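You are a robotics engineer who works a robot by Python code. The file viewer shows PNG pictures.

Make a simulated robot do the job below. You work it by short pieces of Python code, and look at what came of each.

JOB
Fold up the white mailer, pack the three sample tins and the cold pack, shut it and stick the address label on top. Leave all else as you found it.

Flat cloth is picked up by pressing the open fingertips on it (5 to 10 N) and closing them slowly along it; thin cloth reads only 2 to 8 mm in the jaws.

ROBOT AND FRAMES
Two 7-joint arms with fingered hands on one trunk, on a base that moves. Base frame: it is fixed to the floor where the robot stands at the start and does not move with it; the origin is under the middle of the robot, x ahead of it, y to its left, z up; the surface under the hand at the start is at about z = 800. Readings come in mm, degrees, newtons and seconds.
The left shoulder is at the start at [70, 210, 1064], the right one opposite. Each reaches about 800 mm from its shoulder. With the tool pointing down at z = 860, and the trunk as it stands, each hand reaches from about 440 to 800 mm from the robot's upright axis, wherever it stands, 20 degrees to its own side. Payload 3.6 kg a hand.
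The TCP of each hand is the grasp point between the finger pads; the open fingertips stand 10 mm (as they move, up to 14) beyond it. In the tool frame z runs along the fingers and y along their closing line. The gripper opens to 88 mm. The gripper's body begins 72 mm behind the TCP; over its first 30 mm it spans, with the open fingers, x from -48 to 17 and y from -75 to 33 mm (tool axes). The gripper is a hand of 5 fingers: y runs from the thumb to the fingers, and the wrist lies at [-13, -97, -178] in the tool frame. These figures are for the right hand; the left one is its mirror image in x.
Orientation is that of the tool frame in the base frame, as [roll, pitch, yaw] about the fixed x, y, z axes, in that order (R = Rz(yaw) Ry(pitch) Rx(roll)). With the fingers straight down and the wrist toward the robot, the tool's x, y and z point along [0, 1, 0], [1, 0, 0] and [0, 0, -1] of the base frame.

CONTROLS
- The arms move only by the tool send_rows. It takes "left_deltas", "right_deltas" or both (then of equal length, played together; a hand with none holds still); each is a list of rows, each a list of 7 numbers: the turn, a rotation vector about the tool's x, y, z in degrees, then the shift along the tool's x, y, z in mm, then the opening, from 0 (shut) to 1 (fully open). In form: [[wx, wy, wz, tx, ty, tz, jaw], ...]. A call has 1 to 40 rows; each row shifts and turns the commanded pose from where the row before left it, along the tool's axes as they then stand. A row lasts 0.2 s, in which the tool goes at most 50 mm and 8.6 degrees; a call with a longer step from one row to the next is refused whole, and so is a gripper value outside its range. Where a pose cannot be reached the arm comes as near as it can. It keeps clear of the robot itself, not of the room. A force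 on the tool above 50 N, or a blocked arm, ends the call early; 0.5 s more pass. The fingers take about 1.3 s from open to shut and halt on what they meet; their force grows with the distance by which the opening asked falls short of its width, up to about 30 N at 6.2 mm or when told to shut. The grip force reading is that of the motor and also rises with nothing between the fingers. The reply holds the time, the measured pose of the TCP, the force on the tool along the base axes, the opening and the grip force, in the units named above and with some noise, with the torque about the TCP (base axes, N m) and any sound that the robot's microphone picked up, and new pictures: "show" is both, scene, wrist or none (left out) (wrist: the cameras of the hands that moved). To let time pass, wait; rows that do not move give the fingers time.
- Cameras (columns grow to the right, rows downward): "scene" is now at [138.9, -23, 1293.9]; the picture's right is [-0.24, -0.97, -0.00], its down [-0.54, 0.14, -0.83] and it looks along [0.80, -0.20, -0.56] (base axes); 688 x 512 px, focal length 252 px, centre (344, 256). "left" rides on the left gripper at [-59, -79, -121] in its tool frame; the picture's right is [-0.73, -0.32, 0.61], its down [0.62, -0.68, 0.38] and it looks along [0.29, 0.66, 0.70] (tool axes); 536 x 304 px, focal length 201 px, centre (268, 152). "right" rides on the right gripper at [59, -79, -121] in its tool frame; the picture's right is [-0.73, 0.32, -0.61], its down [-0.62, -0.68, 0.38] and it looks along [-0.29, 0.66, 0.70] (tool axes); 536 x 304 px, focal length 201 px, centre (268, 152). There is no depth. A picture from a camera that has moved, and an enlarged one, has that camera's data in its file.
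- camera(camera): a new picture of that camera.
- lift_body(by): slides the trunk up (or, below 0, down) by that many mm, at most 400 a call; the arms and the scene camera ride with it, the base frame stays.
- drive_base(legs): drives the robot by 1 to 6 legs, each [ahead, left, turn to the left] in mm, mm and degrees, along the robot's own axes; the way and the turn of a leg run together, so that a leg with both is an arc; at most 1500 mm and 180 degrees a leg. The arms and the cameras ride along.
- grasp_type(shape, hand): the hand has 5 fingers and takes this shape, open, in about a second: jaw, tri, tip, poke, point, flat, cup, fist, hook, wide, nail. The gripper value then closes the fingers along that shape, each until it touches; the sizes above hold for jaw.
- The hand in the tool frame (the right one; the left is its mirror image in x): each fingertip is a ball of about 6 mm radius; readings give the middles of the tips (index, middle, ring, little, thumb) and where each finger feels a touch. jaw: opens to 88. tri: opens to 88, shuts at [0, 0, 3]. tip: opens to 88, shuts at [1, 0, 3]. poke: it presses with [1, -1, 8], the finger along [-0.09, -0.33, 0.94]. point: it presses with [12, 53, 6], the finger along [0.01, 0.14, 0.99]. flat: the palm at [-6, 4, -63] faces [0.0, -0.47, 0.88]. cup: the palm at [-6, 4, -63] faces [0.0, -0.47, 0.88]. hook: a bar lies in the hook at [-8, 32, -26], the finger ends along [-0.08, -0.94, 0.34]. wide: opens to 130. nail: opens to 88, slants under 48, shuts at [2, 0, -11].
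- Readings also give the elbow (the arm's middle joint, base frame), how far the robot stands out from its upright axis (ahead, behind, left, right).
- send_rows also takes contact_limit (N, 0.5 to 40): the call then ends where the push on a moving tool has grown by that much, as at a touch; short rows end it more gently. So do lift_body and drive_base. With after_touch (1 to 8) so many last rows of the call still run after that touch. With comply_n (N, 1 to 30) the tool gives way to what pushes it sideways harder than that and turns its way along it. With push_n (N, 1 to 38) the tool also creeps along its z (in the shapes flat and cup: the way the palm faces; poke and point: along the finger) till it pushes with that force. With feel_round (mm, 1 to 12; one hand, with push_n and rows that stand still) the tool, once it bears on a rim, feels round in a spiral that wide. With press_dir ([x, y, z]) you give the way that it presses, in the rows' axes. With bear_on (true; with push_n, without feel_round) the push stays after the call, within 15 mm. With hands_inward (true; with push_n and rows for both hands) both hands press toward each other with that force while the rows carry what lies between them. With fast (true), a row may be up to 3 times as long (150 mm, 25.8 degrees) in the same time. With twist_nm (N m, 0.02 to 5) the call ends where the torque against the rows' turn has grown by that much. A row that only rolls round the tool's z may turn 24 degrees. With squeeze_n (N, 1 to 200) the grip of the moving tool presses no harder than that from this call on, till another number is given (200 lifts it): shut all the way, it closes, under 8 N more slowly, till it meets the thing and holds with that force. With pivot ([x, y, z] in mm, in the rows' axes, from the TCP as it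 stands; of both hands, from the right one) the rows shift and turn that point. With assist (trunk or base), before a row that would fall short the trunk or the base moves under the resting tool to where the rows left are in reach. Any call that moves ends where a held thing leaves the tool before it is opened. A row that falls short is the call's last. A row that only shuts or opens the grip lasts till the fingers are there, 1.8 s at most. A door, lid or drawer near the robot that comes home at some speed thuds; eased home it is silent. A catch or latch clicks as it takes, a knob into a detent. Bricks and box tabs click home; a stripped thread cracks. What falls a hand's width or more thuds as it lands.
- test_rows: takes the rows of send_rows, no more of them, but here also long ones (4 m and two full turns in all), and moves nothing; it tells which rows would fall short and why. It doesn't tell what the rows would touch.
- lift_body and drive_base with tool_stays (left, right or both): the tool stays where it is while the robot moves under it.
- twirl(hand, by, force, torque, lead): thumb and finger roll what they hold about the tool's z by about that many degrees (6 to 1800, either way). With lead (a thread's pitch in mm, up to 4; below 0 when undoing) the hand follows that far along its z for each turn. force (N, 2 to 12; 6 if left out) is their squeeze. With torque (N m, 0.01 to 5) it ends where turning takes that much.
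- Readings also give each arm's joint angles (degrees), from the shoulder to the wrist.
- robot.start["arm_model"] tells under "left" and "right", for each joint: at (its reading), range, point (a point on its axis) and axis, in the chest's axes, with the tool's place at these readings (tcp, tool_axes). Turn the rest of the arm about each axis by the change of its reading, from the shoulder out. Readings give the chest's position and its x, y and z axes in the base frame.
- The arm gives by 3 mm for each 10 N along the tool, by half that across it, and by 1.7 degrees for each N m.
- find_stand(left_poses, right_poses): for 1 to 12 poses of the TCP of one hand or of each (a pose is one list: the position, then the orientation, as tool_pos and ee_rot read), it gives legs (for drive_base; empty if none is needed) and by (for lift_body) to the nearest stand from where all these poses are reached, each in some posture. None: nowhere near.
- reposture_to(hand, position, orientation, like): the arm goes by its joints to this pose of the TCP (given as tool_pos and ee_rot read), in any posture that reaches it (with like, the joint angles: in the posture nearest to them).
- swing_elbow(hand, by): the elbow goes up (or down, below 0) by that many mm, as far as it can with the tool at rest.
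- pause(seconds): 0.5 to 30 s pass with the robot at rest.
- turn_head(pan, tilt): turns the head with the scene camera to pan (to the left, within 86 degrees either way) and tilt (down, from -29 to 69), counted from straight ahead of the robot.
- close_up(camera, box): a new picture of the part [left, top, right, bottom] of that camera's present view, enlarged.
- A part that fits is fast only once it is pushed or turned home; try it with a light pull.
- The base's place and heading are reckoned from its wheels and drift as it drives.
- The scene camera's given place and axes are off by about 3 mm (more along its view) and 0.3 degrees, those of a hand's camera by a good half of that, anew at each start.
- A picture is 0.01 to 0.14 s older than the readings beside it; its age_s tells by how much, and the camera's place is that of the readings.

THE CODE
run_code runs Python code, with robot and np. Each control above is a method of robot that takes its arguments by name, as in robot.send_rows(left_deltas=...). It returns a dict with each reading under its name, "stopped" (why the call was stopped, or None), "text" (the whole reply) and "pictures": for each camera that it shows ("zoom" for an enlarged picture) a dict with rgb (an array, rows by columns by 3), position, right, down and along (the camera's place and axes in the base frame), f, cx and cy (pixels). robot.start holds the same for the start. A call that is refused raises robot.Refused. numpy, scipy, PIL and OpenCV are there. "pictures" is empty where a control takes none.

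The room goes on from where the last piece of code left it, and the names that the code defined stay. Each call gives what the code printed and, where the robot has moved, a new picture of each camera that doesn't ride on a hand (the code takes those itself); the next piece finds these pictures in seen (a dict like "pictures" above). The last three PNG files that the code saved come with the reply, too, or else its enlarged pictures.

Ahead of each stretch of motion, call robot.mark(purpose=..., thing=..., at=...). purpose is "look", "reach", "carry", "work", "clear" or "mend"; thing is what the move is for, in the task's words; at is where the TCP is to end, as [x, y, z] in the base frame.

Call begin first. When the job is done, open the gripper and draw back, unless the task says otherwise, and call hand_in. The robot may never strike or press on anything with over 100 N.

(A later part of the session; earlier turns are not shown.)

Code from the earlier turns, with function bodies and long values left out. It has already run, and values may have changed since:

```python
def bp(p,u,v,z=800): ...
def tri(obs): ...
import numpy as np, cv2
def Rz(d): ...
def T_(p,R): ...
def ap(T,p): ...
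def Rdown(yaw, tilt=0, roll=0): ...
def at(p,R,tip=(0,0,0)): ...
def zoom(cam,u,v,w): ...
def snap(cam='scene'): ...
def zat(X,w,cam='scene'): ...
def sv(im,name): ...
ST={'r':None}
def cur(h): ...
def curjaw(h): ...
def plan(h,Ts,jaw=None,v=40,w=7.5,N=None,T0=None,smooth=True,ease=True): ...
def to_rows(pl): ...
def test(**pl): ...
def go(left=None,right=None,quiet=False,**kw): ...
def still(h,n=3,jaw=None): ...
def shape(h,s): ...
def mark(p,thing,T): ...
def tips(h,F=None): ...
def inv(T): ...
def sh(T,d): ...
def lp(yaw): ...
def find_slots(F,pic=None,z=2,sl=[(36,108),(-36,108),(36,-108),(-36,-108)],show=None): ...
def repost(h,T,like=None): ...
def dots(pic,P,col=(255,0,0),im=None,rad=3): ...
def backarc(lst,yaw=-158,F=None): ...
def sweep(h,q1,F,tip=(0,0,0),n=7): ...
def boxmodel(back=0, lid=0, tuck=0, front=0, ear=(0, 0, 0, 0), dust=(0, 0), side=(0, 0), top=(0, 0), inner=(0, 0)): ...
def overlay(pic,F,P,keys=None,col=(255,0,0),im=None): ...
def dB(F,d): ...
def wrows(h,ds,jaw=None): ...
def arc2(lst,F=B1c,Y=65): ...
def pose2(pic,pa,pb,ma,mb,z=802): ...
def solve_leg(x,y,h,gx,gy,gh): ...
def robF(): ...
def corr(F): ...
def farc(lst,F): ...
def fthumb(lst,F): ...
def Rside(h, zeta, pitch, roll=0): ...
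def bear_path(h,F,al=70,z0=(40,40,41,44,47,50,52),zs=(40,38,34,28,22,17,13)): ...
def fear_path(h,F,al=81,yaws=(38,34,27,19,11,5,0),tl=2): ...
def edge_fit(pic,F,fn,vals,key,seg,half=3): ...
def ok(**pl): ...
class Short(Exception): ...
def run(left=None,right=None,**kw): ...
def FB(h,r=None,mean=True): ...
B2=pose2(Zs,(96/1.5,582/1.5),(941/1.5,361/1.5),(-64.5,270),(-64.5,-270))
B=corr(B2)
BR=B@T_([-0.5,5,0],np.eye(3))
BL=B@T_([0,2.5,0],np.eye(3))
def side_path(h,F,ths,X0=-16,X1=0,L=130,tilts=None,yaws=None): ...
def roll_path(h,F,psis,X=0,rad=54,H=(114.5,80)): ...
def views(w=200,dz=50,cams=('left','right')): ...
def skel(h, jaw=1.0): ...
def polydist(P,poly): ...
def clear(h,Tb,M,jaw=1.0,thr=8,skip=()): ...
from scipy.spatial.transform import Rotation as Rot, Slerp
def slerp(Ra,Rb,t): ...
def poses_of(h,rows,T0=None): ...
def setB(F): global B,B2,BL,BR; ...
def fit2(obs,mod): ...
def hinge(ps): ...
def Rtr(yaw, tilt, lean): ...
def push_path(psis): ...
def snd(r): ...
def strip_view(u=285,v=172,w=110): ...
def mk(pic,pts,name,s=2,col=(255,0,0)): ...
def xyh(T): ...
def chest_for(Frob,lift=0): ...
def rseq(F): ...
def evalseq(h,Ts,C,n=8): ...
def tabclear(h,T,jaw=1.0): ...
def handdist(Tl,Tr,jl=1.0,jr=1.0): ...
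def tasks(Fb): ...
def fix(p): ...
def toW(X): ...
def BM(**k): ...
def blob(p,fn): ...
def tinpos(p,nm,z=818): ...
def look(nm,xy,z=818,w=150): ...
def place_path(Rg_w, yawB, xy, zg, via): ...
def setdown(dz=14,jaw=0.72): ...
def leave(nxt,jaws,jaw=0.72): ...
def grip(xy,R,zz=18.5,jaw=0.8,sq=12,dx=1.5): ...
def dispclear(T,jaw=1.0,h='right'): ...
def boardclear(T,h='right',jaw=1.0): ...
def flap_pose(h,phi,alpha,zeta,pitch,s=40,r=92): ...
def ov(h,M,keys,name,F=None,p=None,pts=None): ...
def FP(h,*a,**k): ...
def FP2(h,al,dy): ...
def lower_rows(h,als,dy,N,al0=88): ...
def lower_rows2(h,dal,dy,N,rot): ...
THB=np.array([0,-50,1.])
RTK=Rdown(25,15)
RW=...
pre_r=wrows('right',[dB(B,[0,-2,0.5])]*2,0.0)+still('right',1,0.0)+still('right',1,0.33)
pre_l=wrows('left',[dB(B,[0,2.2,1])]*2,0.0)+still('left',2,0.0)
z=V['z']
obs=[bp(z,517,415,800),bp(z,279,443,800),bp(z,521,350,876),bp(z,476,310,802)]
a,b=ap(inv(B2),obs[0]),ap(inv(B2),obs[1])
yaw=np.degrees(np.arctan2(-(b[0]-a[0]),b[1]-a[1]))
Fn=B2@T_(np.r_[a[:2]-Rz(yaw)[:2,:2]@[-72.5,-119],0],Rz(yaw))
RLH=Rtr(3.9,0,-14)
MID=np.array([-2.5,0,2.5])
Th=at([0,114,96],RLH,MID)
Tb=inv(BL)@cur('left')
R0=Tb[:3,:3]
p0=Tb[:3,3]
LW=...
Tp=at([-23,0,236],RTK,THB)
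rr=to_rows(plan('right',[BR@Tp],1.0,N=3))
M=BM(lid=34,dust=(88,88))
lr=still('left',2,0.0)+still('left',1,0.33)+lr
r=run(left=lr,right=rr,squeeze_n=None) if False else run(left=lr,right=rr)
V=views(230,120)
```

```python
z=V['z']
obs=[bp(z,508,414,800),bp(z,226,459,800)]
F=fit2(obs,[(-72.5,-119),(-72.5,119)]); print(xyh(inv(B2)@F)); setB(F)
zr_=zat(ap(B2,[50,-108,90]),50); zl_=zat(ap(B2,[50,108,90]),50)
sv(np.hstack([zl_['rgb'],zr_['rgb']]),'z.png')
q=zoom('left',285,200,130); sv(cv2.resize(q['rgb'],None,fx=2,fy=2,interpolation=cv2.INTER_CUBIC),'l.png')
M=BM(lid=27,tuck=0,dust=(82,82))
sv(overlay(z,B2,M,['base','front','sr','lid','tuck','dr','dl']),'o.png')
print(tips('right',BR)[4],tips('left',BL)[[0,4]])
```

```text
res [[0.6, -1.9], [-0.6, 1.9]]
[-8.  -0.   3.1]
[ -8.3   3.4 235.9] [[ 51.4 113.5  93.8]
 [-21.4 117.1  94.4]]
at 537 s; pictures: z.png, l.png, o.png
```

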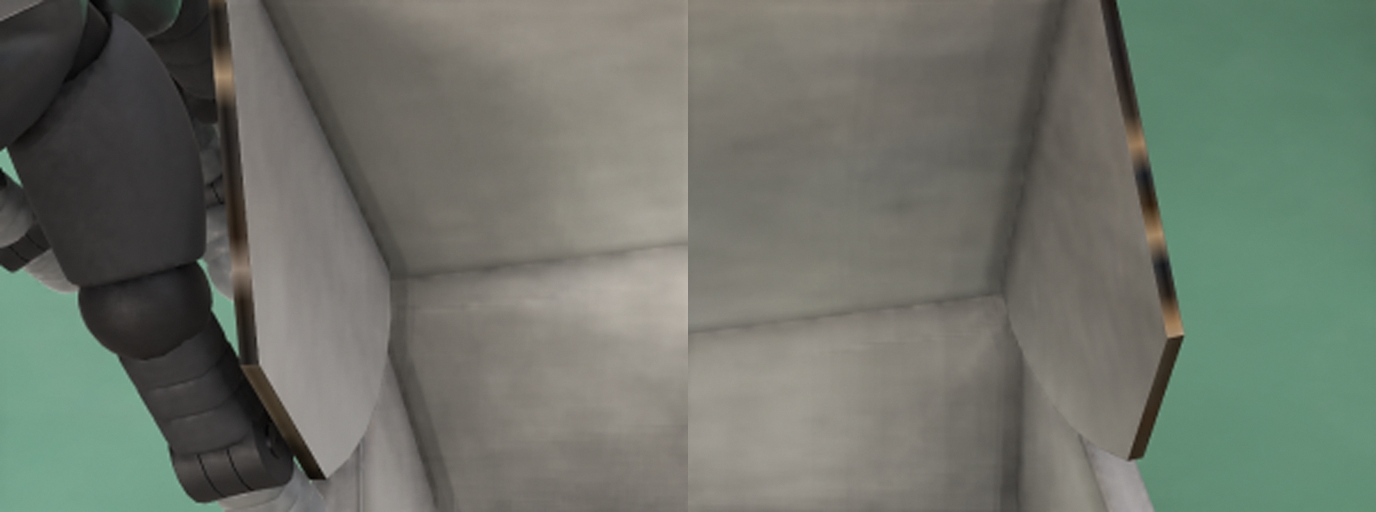

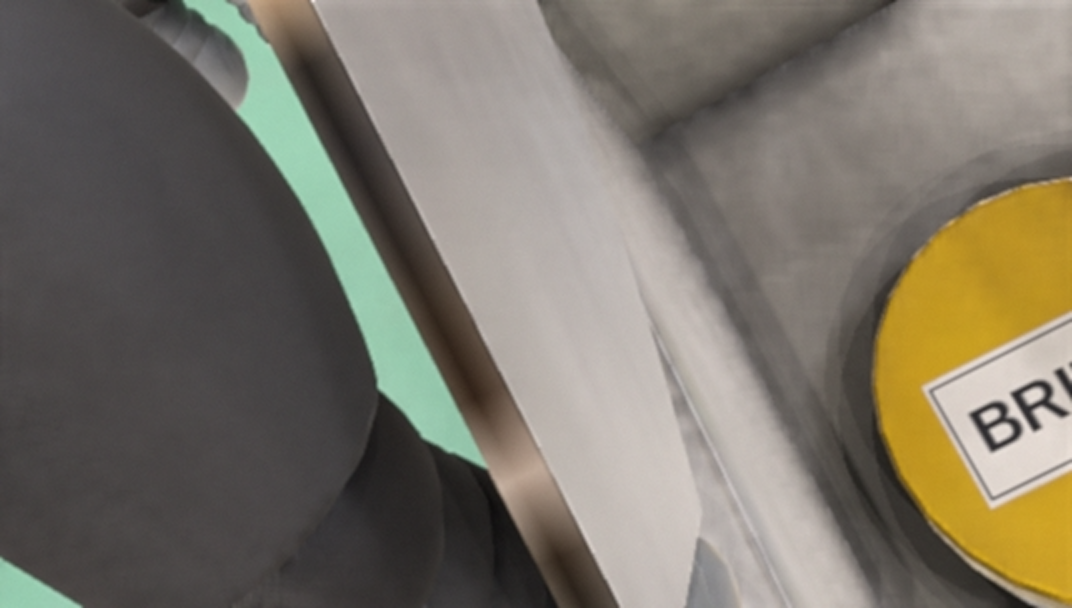

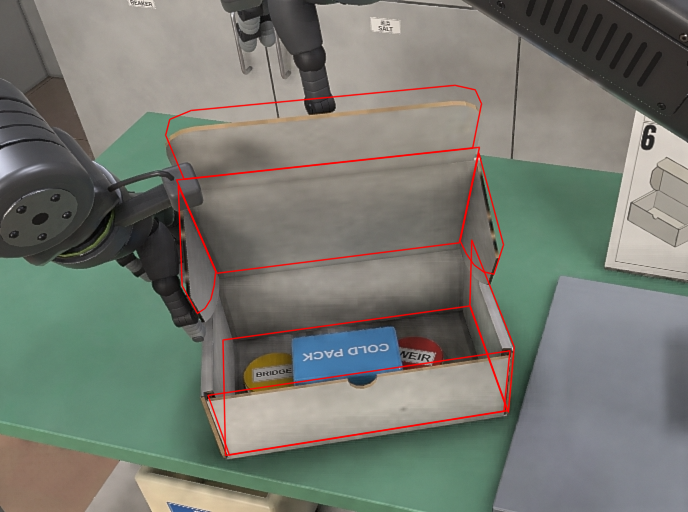

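```python
RLH=Rtr(3.9,0,-14)
Th=at([-6,115,88],RLH,MID)
mark('work','top of the left wall of the mailer',BL@Th)
r=run(left=plan('left',[BL@T_(Th[:3,3]+[0,0.5,4],RLH),BL@Th],0.7,N=3)); snd(r)
print(tips('left',BL)[[0,4]],FB('left'))
q=zoom('left',290,230,200); Tc=cur('left'); tp=np.array([ap(Tc,t) for t in ST['r']['left_fingertips']])[[0,4]]
mk(q,[np.r_[t[:2],zz] for t in tp for zz in (t[2],877)],'l.png')
za=zat(ap(B2,[-20,110,80]),90); mk(za,[np.r_[t[:2],zz]+(B2[:3,3]-BL[:3,3]) for t in tp for zz in (t[2],877)],'z.png',1)
```

```text
t 538.1 stopped: None
 left pos [888.9, -544.4, 889.5] rot [-179.2, 13.9, -69.3] F [-0.3, -0.6, 1.2] M [-0.01, 0.03, 0.04] open 61.6 grip 0.0 q [76.6, 54.3, -73.4, 111.4, 53.4, -75.1, 78.3]
   left_touch: [[-8.9, 37.8, 5.4], -, -, -, -]
   right_touch: [-, -, -, -, [4.0, -50.7, 1.1]]
   left joints allow a turn about the tool's z of: [120.0, -90.0]
[[ 31.9 113.5  87.5]
 [-43.8 112.   87. ]] [0.5 0.5 1.2]
at 539 s; pictures: scene, l.png, z.png
```

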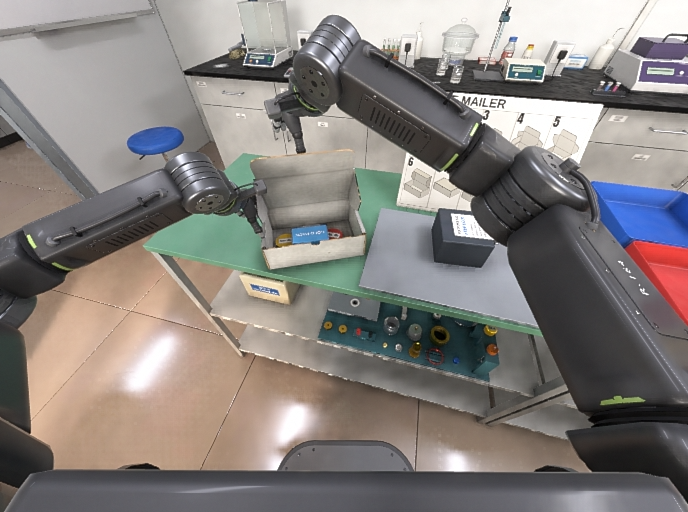

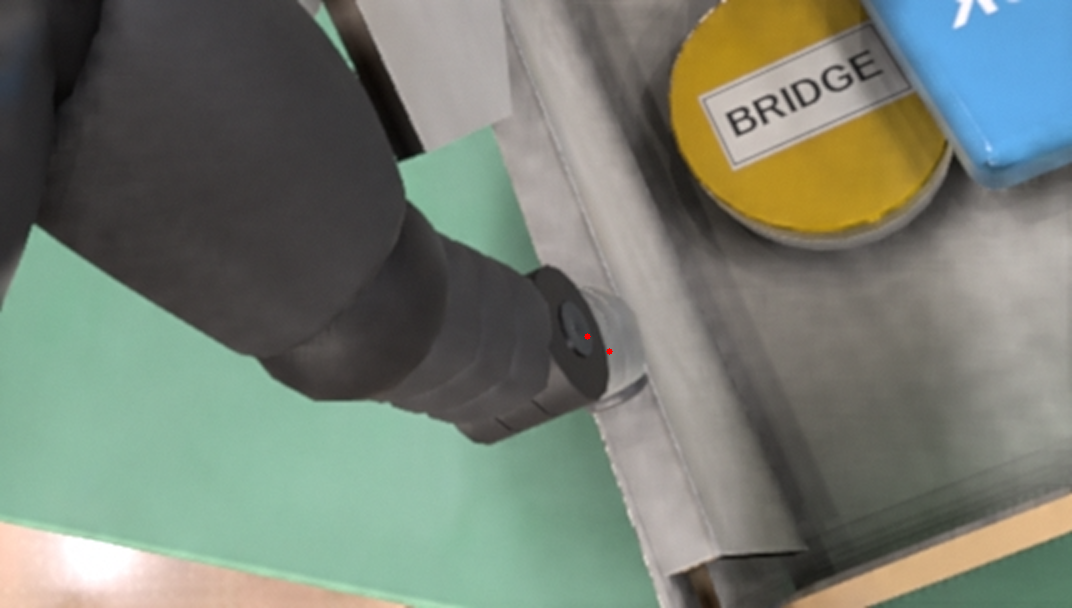

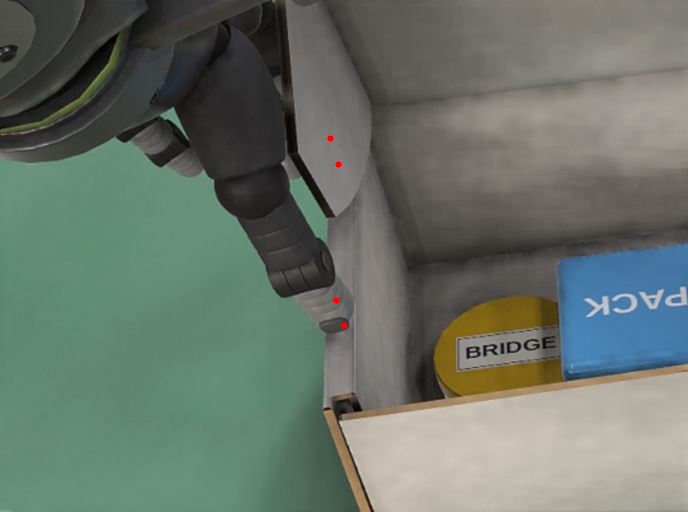

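```python
pd=[float(x) for x in cur('left')[:3,:3].T@[0,0,-1]]
r=go(left=wrows('left',[dB(B,[0,1.2,-2])],0.7)+still('left',8,0.7),push_n=22,press_dir=pd,bear_on=True); snd(r)
print(tips('left',BL)[[0,4]],FB('left'),tips('right',BR)[4])
z=zat(ap(B2,[0,0,120]),230)
M=BM(lid=31,tuck=0,dust=(86,86))
sv(overlay(z,B2,M,['base','front','sr','lid','tuck']),'z.png')
ov('right',M,['front','lid','tuck','sl'],'r.png')
ov('left',M,['front','lid','tuck','sl','ir'],'l.png')
```

```text
t 543.2 stopped: None
 left pos [889.6, -546.2, 885.1] rot [-179.3, 14.3, -69.5] F [1.1, -1.3, 20.7] M [0.11, -0.25, -0.04] open 62.1 grip 3.0 q [75.5, 54.4, -73.4, 110.8, 52.9, -73.8, 77.8]
   left_mean force: [0.26, -1.97, 19.81]
   left_still pressing with: 22
   left_touch: [[-3.8, 39.7, 9.6], -, -, -, [1.5, -41.1, 8.9]]
   right_mean force: [-1.24, -0.12, 0.28]
   right_touch: [-, -, -, -, [4.8, -50.7, 0.7]]
   left joints allow a turn about the tool's z of: [120.0, -90.0]
[[ 28.8 114.5  82.8]
 [-43.8 113.8  82.8]] [ 0.3  2.  19.8] [ -8.7   5.  237.1]
at 545 s; pictures: scene, z.png, r.png, l.png
```

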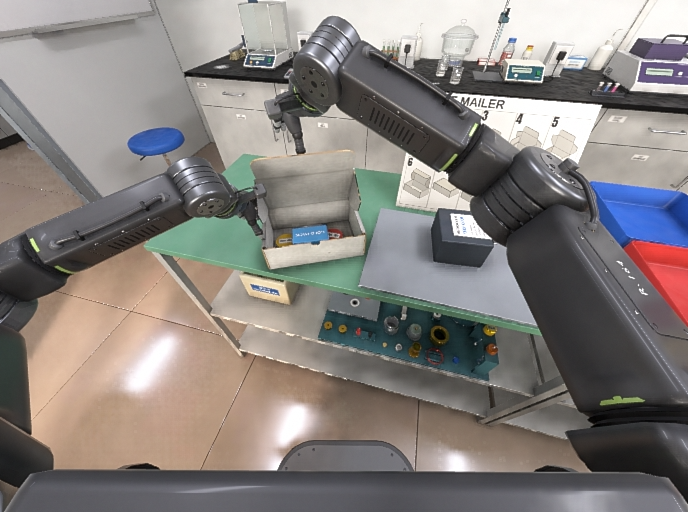

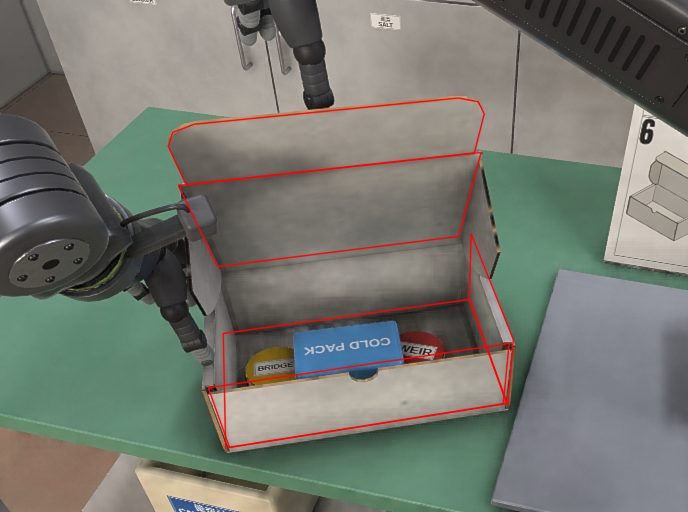

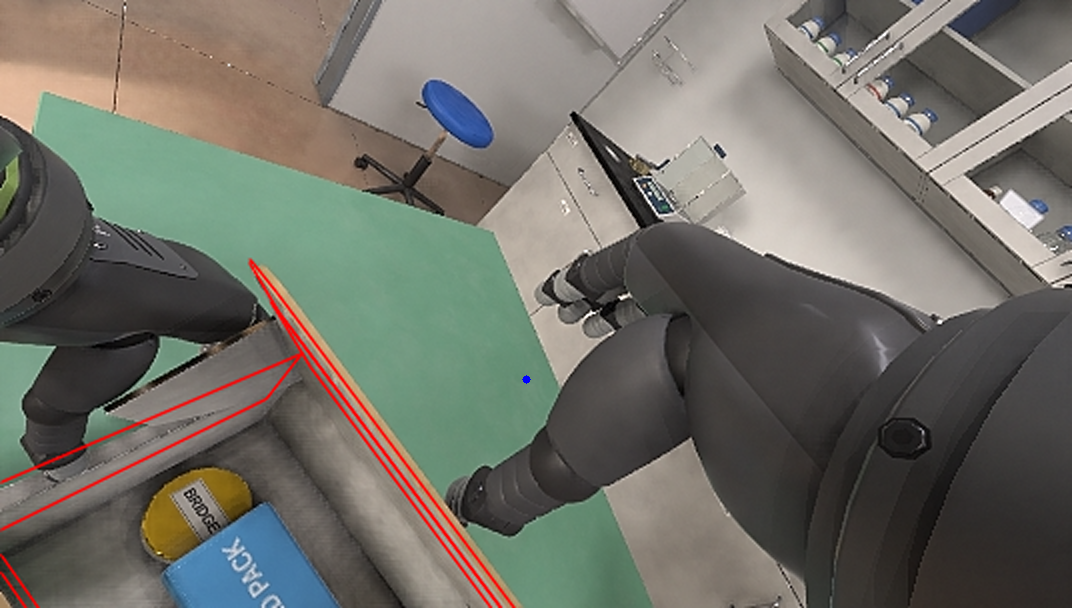

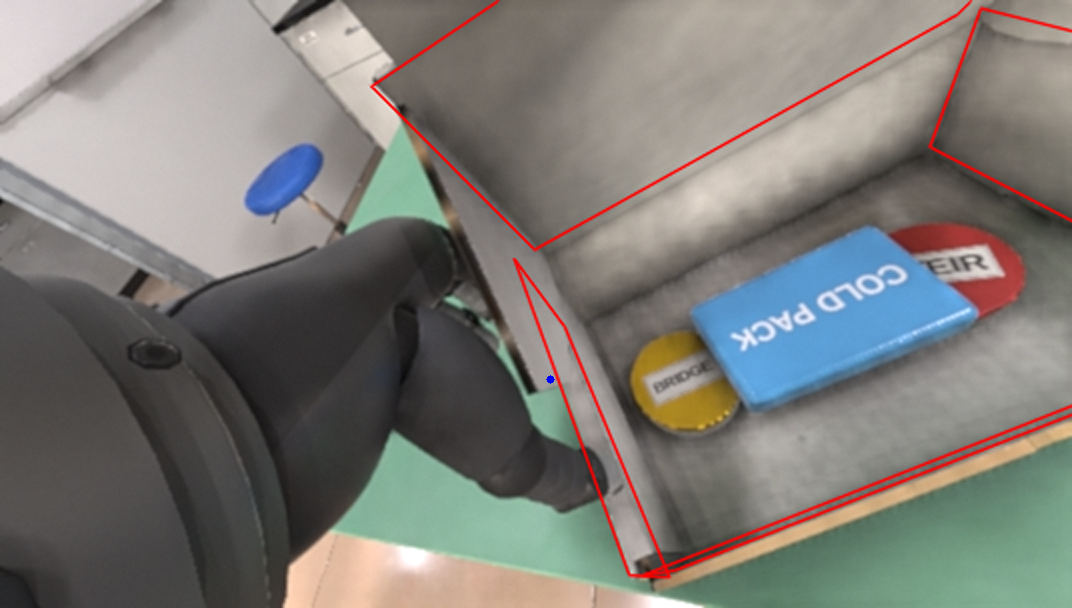

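```python
pl_=snap('left'); cpos=ap(inv(BL),pl_['position']); cal=inv(BL)[:3,:3]@np.array(pl_['along']); print(np.round(cpos,1),np.round(cal,2),np.round(inv(BL)[:3,:3]@np.array(pl_['right']),2))
Tl=inv(BL)@cur('left')
for al in range(60,19,-5):
    M=BM(lid=91-al,dust=(89,89)); P=np.array([cpos,cpos-cal*12,cpos-cal*24])
    print(al,np.round(polydist(P,M['tuck']),1),clear('left',Tl,M,0.7,thr=6,skip=('sl','il','efl','ebl')))
zc=zat(ap(B2,cpos),60); sv(zc['rgb'],'z.png')
pr=snap('right'); sv(cv2.resize(pr['rgb'],None,fx=2,fy=2,interpolation=cv2.INTER_CUBIC),'r.png')
```

```text
[-82.5  86.7 216.3] [ 0.6  0.1 -0.8] [-0.3 -0.9 -0.4]
60 [62.5 65.2 69.4] ['dl/ix:1']
55 [45.  47.7 52.8] ['dl/ix:1']
50 [27.5 31.2 38.2] ['dl/ix:1']
45 [11.  18.7 29.2] ['tuck/cam:-8', 'dl/ix:1']
40 [11.4 20.3 31.1] ['tuck/cam:-6', 'dl/th:1']
35 [28.  34.  42.4] ['lid/ix:5', 'dl/th:0']
30 [45.5 50.8 57.9] ['lid/ix:4', 'dl/th:1']
25 [63.1 68.3 74.8] ['lid/ix:4', 'dl/th:1']
20 [80.2 86.  92.4] ['lid/ix:3', 'dl/th:1']
at 548 s; pictures: z.png, r.png
```

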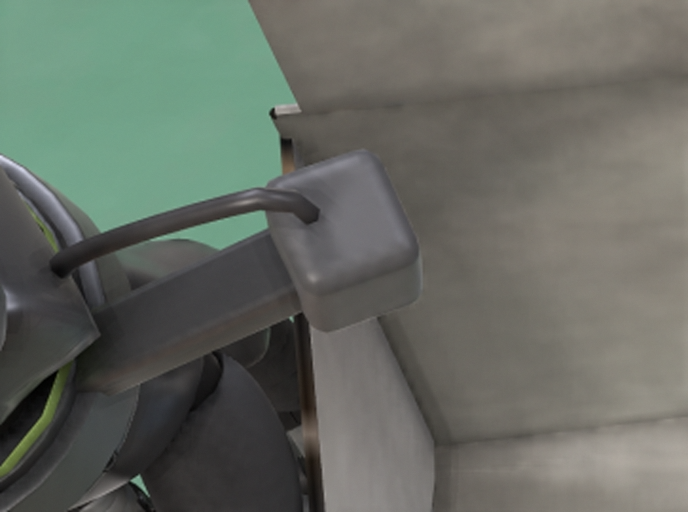

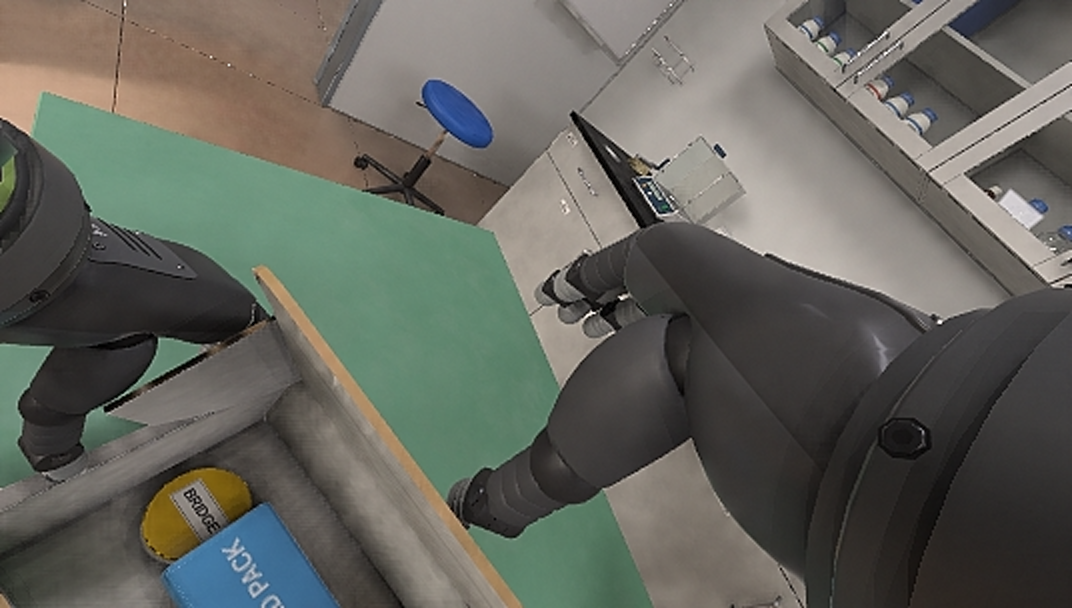

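```python
Rl=cur('left')[:3,:3]; ax=Rl.T@dB(B,[-1,0,0])
pd=[float(x) for x in (Rot.from_rotvec(np.radians(4)*ax).as_matrix().T@Rl.T@[0,0,-1])]
rows=[[float(x) for x in ax*2.0]+[0,0,0,0.7] for i in range(4)]+still('left',3,0.7)
r=go(left=rows,push_n=22,press_dir=pd,bear_on=True,pivot=[-2.0,0.0,6.0]); snd(r)
print(tips('left',BL)[[0,1,4]],FB('left'))
pl_=snap('left'); cpos=ap(inv(BL),pl_['position']); print(np.round(cpos,1))
HG=np.array([69.,74.])
def lid_thumb(al,r=186,off=10):
    a=np.radians(al); return np.array([HG[0]-r*np.cos(a)+off*np.sin(a),0,HG[1]+r*np.sin(a)+off*np.cos(a)])
LT=[at(lid_thumb(al),Rdown(25,t),THB) for al,t in ((52,15),(40,16),(28,18),(16,20),(6,22))]
for al,T in zip((52,40,28,16,6),LT): print(al,np.round(T[:3,3]),clear('right',T,BM(lid=91-al),1,thr=10),handdist(cur('left'),BR@T,0.7))
print(ok(right=plan('right',[BR@T for T in LT],1.0,v=15)))
```

```text
t 551.2 stopped: None
 left pos [890.6, -546.7, 884.2] rot [-178.8, 22.4, -69.2] F [0.0, -3.9, 22.3] M [0.16, -0.27, -0.17] open 59.8 grip 0.7 q [72.0, 58.3, -70.9, 111.8, 54.7, -65.4, 79.5]
   left_mean force: [0.67, -3.04, 21.05]
   left_still pressing with: 22
   left_touch: [[-4.5, 39.9, 8.9], -, -, -, [2.6, -40.6, 8.1]]
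   right_mean force: [-0.84, 0.31, 0.31]
   right_touch: [-, -, -, -, [3.1, -50.6, 1.5]]
   left joints allow a turn about the tool's z of: [120.0, -100.0]
[[ 28.2 113.   82. ]
 [ 27.6 128.7  76.6]
 [-45.6 114.3  83. ]] [ 0.2  3.1 21. ]
[-84.1 107.1 219.8]
52 [  6.  20. 241.] ['tuck/th:0'] 88
40 [-24.  20. 216.] ['tuck/th:0'] 79
28 [-48.  20. 187.] ['tuck/th:1'] 63
16 [-65.  20. 153.] ['tuck/th:1'] 49
6 [-73.  19. 123.] ['tuck/th:1'] 52
True
at 552 s; pictures: scene
```

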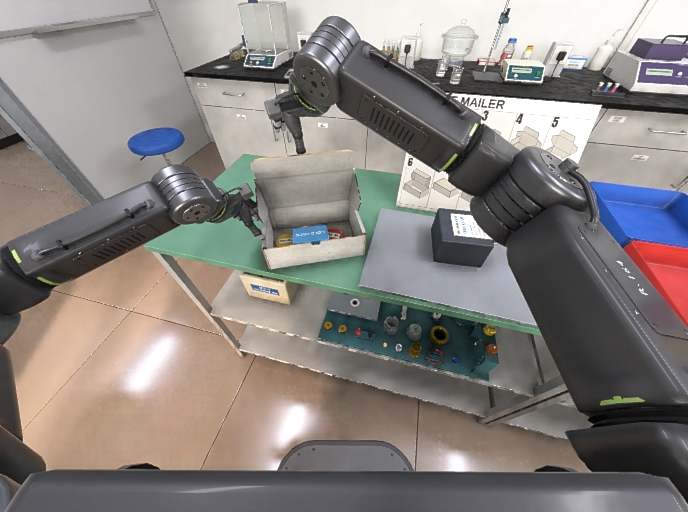

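```python
mark('work','lid of the mailer',BR@LT[-1])
r=run(right=plan('right',[BR@T for T in LT[:2]],1.0,v=12)); snd(r)
print(tips('right',BR)[4],FB('right'),FB('left'))
z=zat(ap(B2,[0,0,90]),170); sv(z['rgb'],'z.png')
ov('right',BM(lid=51,dust=(89,89)),['front','lid','tuck'],'r.png')
pl_=snap('left'); sv(cv2.resize(pl_['rgb'],None,fx=2,fy=2,interpolation=cv2.INTER_CUBIC),'l.png')
```

```text
t 553.7 stopped: None
 right pos [879.2, -449.2, 1015.3] rot [164.1, -0.1, -48.5] F [-1.6, -0.3, 1.5] M [-0.01, -0.01, 0.01] open 76.3 grip 0.0 q [91.7, 15.0, -74.2, 92.3, 57.4, -65.6, 43.7]
   left_still pressing with: 22
   left_touch: [[-4.1, 40.4, 9.6], -, -, -, [2.0, -41.0, 7.2]]
   right_touch: [-, -, -, -, [4.7, -46.8, 8.0]]
   right joints allow a turn about the tool's z of: [90.0, -80.0]
[-62.1   3.2 202.6] [ 1.6 -0.2  1.5] [-0.1  2.6 22.9]
at 555 s; pictures: scene, z.png, r.png, l.png
```

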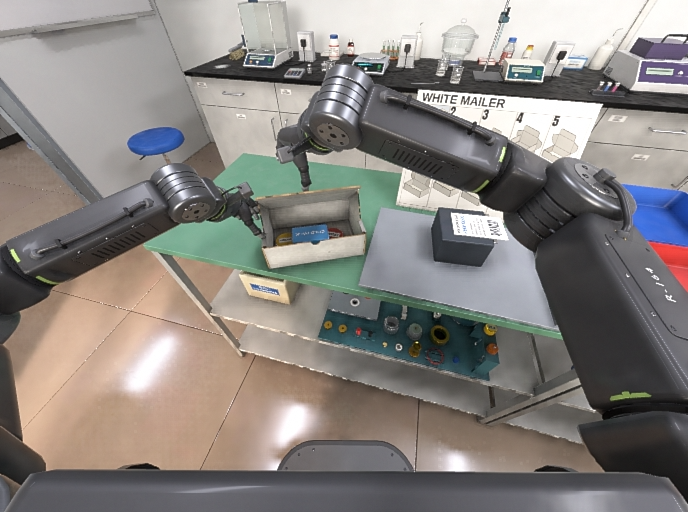

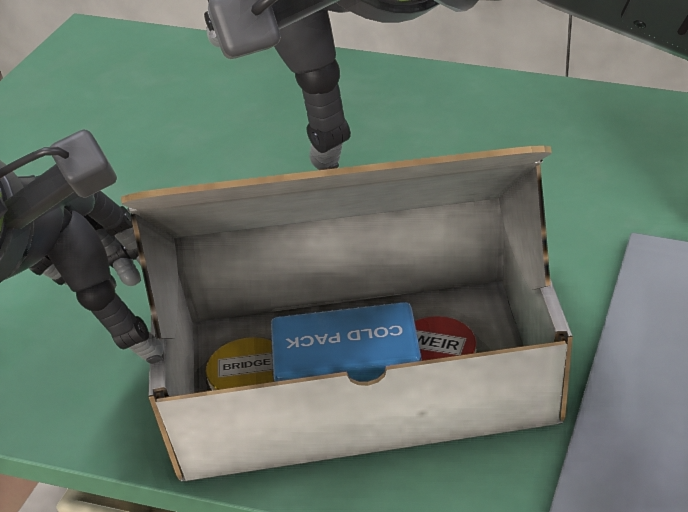

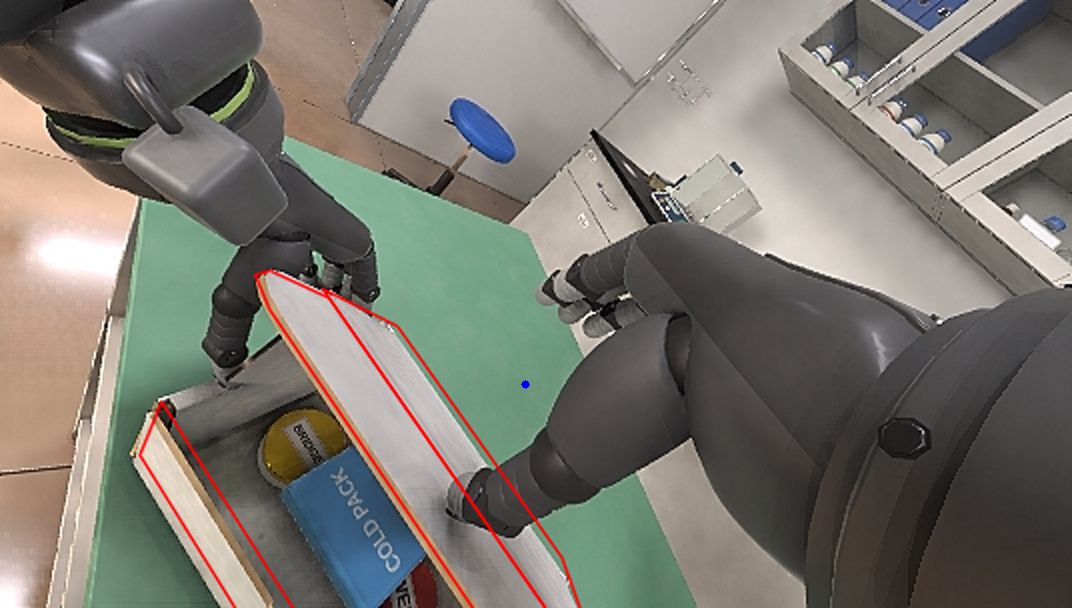

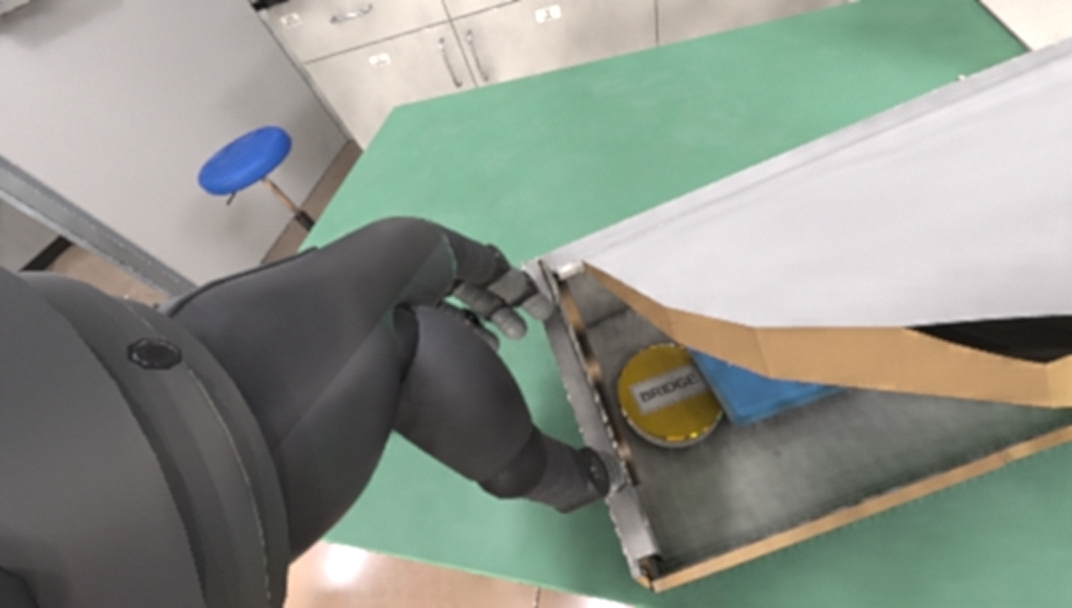

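```python
def tuck_thumb(al,th,s=48,off=9,L=136):
    a=np.radians(al); t=np.radians(th); C=np.array([HG[0]-L*np.cos(a),HG[1]+L*np.sin(a)])
    q=C+s*np.array([-np.cos(t),-np.sin(t)])+off*np.array([-np.sin(t),np.cos(t)]); return np.array([q[0],0,q[1]])
TK=[(28,-28,18),(16,-16,20),(5,-5,23),(1,10,27),(1.5,30,33),(3,50,38),(7,66,39)]
TT=[at(tuck_thumb(al,th),Rdown(25,t),THB) for al,th,t in TK]
for (al,th,t),T in zip(TK,TT): print((al,th),np.round(ap(T,THB)),clear('right',T,BM(lid=91-al,tuck=al+th),1,thr=12),handdist(cur('left'),BR@T,0.7),tabclear('right',BR@T))
mark('work','tuck flap of the mailer',BR@TT[-1])
r=run(right=plan('right',[BR@T for T in TT],1.0,v=12)); snd(r)
print(tips('right',BR)[4],FB('right'),FB('left'))
z=zat(ap(B2,[-30,0,70]),170); sv(z['rgb'],'z.png')
pr=snap('right'); sv(cv2.resize(pr['rgb'],None,fx=2,fy=2,interpolation=cv2.INTER_CUBIC),'r.png')
pl_=snap('left'); sv(cv2.resize(pl_['rgb'],None,fx=2,fy=2,interpolation=cv2.INTER_CUBIC),'l.png')
```

```text
(28, -28) [-89.   0. 168.] ['tuck/th:-0'] 64 ('th', 162)
(16, -16) [-105.    0.  133.] ['tuck/th:-0'] 49 ('th', 127)
(5, -5) [-114.    0.   99.] ['tuck/th:0'] 54 ('th', 93)
(1, 10) [-116.    0.   77.] ['tuck/th:1'] 63 ('th', 70)
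(1.5, 30) [-113.    0.   61.] ['tuck/th:1'] 66 ('th', 55)
(3, 50) [-105.    0.   50.] ['tuck/th:2'] 68 ('th', 44)
(7, 66) [-94.   0.  50.] ['tuck/th:2'] 70 ('th', 44)
t 558.9 stopped: None
 right pos [915.2, -434.5, 883.9] rot [141.3, 0.0, -48.7] F [3.4, 1.2, 5.9] M [0.16, -0.32, -0.06] open 77.1 grip 0.1 q [63.7, 26.0, -80.4, 112.9, 1.9, -51.0, 68.8]
   left_still pressing with: 22
   left_touch: [[-4.3, 41.2, 8.4], -, -, -, [1.4, -39.7, 9.4]]
   right_touch: [-, -, -, -, [-2.0, -50.5, 7.2]]
   right joints allow a turn about the tool's z of: [40.0, -180.0]
[-95.9   2.3  53.8] [-3.6 -0.2  5.9] [ 1.8  3.4 20.7]
at 561 s; pictures: scene, z.png, r.png, l.png
```

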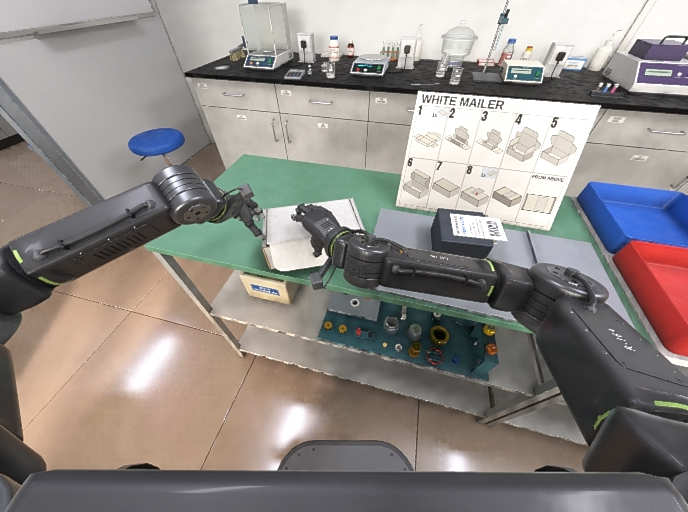

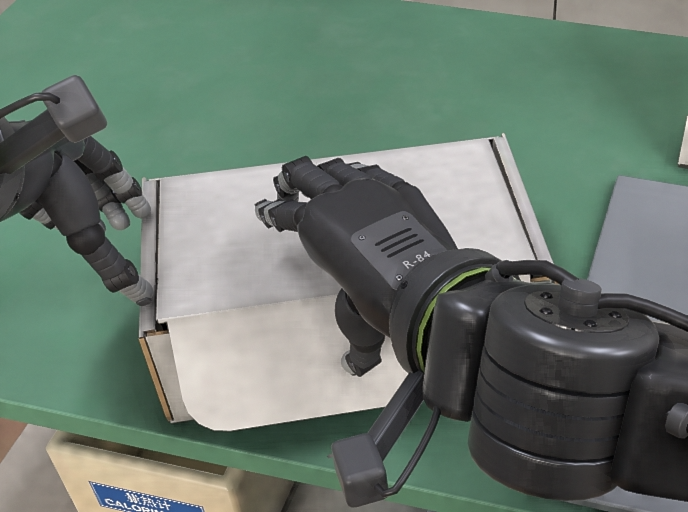

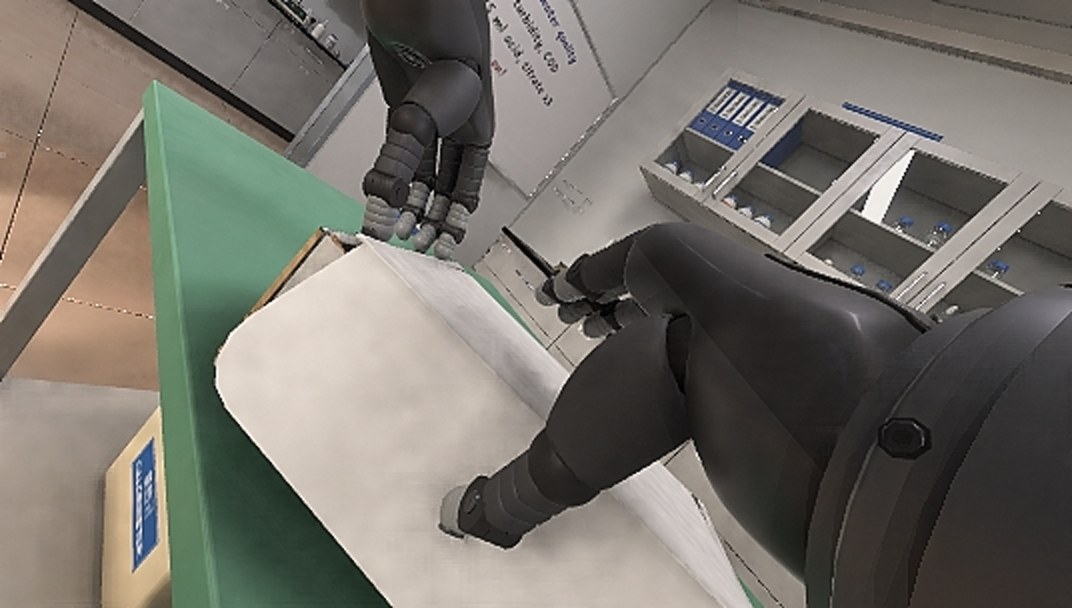

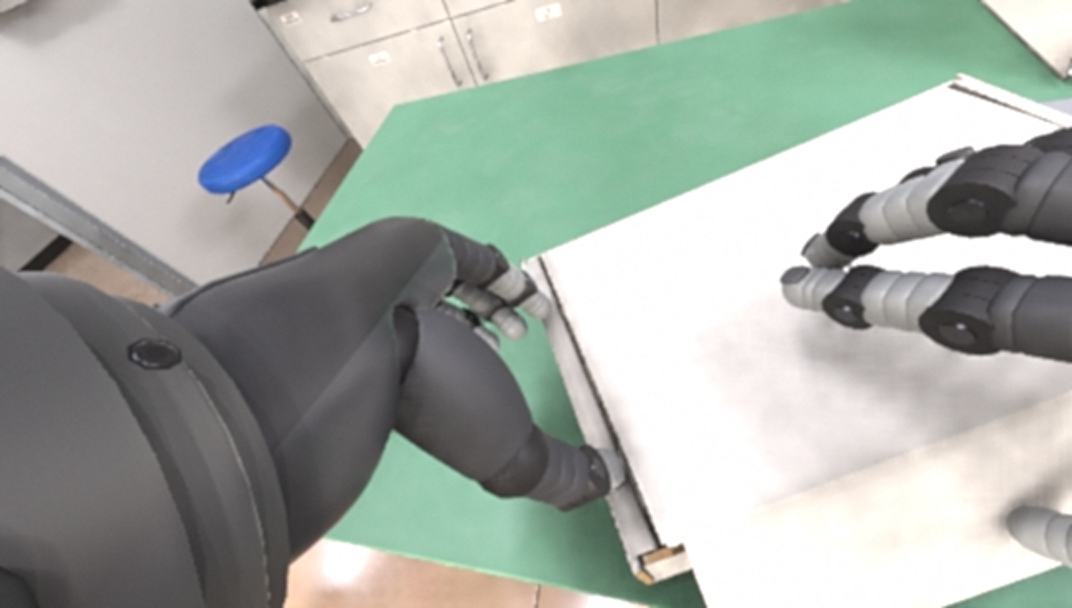

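```python
def fit_tuck(pics,x0=(4,55)):
    from scipy.optimize import least_squares
    def pt(al,th,L,s,Y,hx):
        a=np.radians(al); t=np.radians(th); C=np.array([hx-L*np.cos(a),74+L*np.sin(a)])+2*np.array([np.sin(a),np.cos(a)])
        q=C+s*np.array([-np.cos(t),-np.sin(t)]); return np.array([q[0],Y,q[1]])
    return pt
# crease's left end, and the flap's left corner, from two cameras
zf=fix(z)
for nm,obs in {'crease L':[(zf,166,320),(pr,362/2,243/2),(pl_,683/2,535/2)],'tip L':[(zf,226,431),(pr,222/2,398/2)],'edge L':[(zf,186,411),(pr,232/2,333/2)],'wall top L':[(zf,146,336),(pr,326/2,233/2),(pl_,648/2,577/2)],'hinge L':[(zf,160,179),(pl_,541/2,257/2)]}.items():
    X,e=tri(obs); print(nm,np.round(ap(inv(BR),X),1),np.round(e,1))
for al,th in ((3,52),):
    M=BM(lid=91-al,tuck=al+th,dust=(90,90)); ov('right',M,['lid','tuck','front'],'r.png',p=pr); sv(overlay(z,B2,M,['lid','tuck','front','sl']),'z.png')
```

```text
crease L [-70.7  97.1  81.7] [1.1 2.1 1.5]
tip L [-116.9   74.3   36.2] [0.2 0.2]
edge L [-102.8   94.5   40.9] [0.3 0.3]
wall top L [-75.6 109.4  76. ] [1.5 1.  0.8]
hinge L [ 71.5 101.2  68.7] [1.1 1.1]
at 561 s; pictures: r.png, z.png
```

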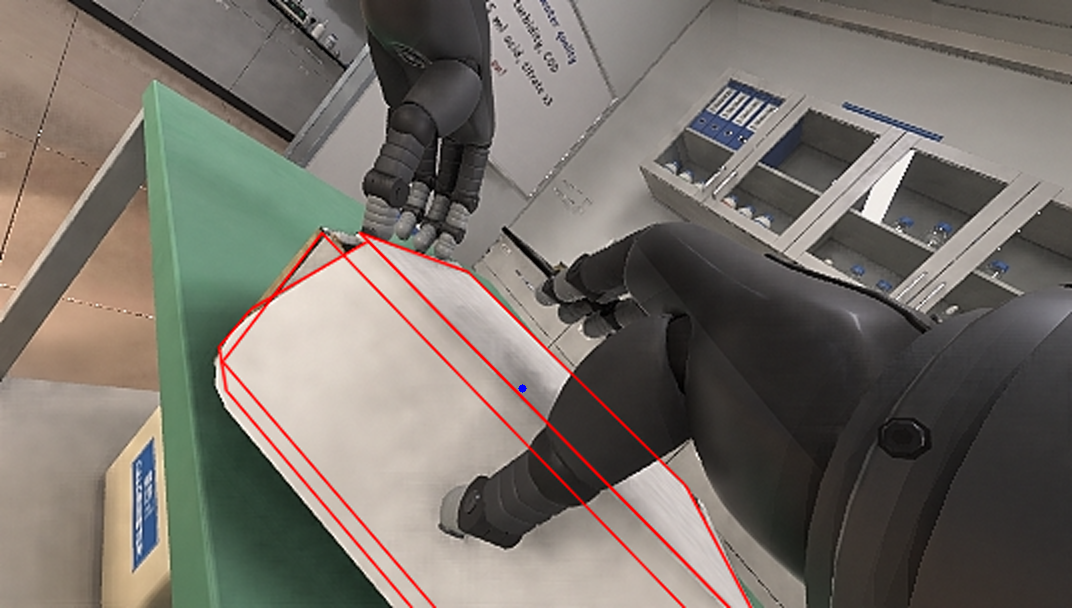

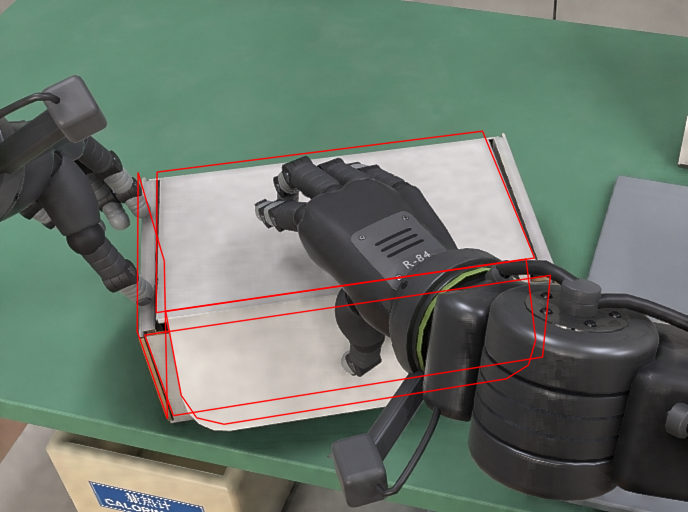

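```python
def thumb_to(pts,tilts=None,v=5,T0=None,**kw):
    Tc=cur('right'); Tb=inv(BR)@Tc; th=np.array(ST['r']['right_fingertips'][4]); Ts=[]
    for i,p in enumerate(pts):
        R=Tb[:3,:3] if tilts is None else Rdown(25,tilts[i]); Ts.append(BR@at([p[0],2.3,p[1]],R,th))
    r=run(right=plan('right',Ts,1.0,v=v,T0=T0),**kw); snd(r); print(tips('right',BR)[4],FB('right'),FB('left')); return r
def see():
    z=zat(ap(B2,[-30,0,70]),170); sv(z['rgb'],'z.png')
    pr=snap('right'); sv(cv2.resize(pr['rgb'],None,fx=2,fy=2,interpolation=cv2.INTER_CUBIC),'r.png')
    pl_=snap('left'); sv(cv2.resize(pl_['rgb'],None,fx=2,fy=2,interpolation=cv2.INTER_CUBIC),'l.png'); return z,pr,pl_
r=thumb_to([(-91,58),(-85.5,70)])
z,pr,pl_=see()
```

```text
t 564.2 stopped: None
 right pos [904.5, -436.7, 898.7] rot [141.1, 0.0, -48.9] F [3.0, 1.1, 1.3] M [0.11, -0.17, -0.03] open 79.1 grip 0.1 q [65.6, 25.3, -79.5, 111.4, 4.4, -50.6, 67.7]
   left_still pressing with: 22
   left_touch: [[-6.5, 41.5, 8.3], -, -, -, [-3.1, -39.7, 8.6]]
   right_touch: [-, -, -, -, [-4.9, -53.0, 5.5]]
   right joints allow a turn about the tool's z of: [40.0, -180.0]
[-85.8  -1.3  67.4] [-3.2 -0.2  1.3] [-0.1  3.3 22.3]
at 566 s; pictures: scene, z.png, r.png, l.png
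```

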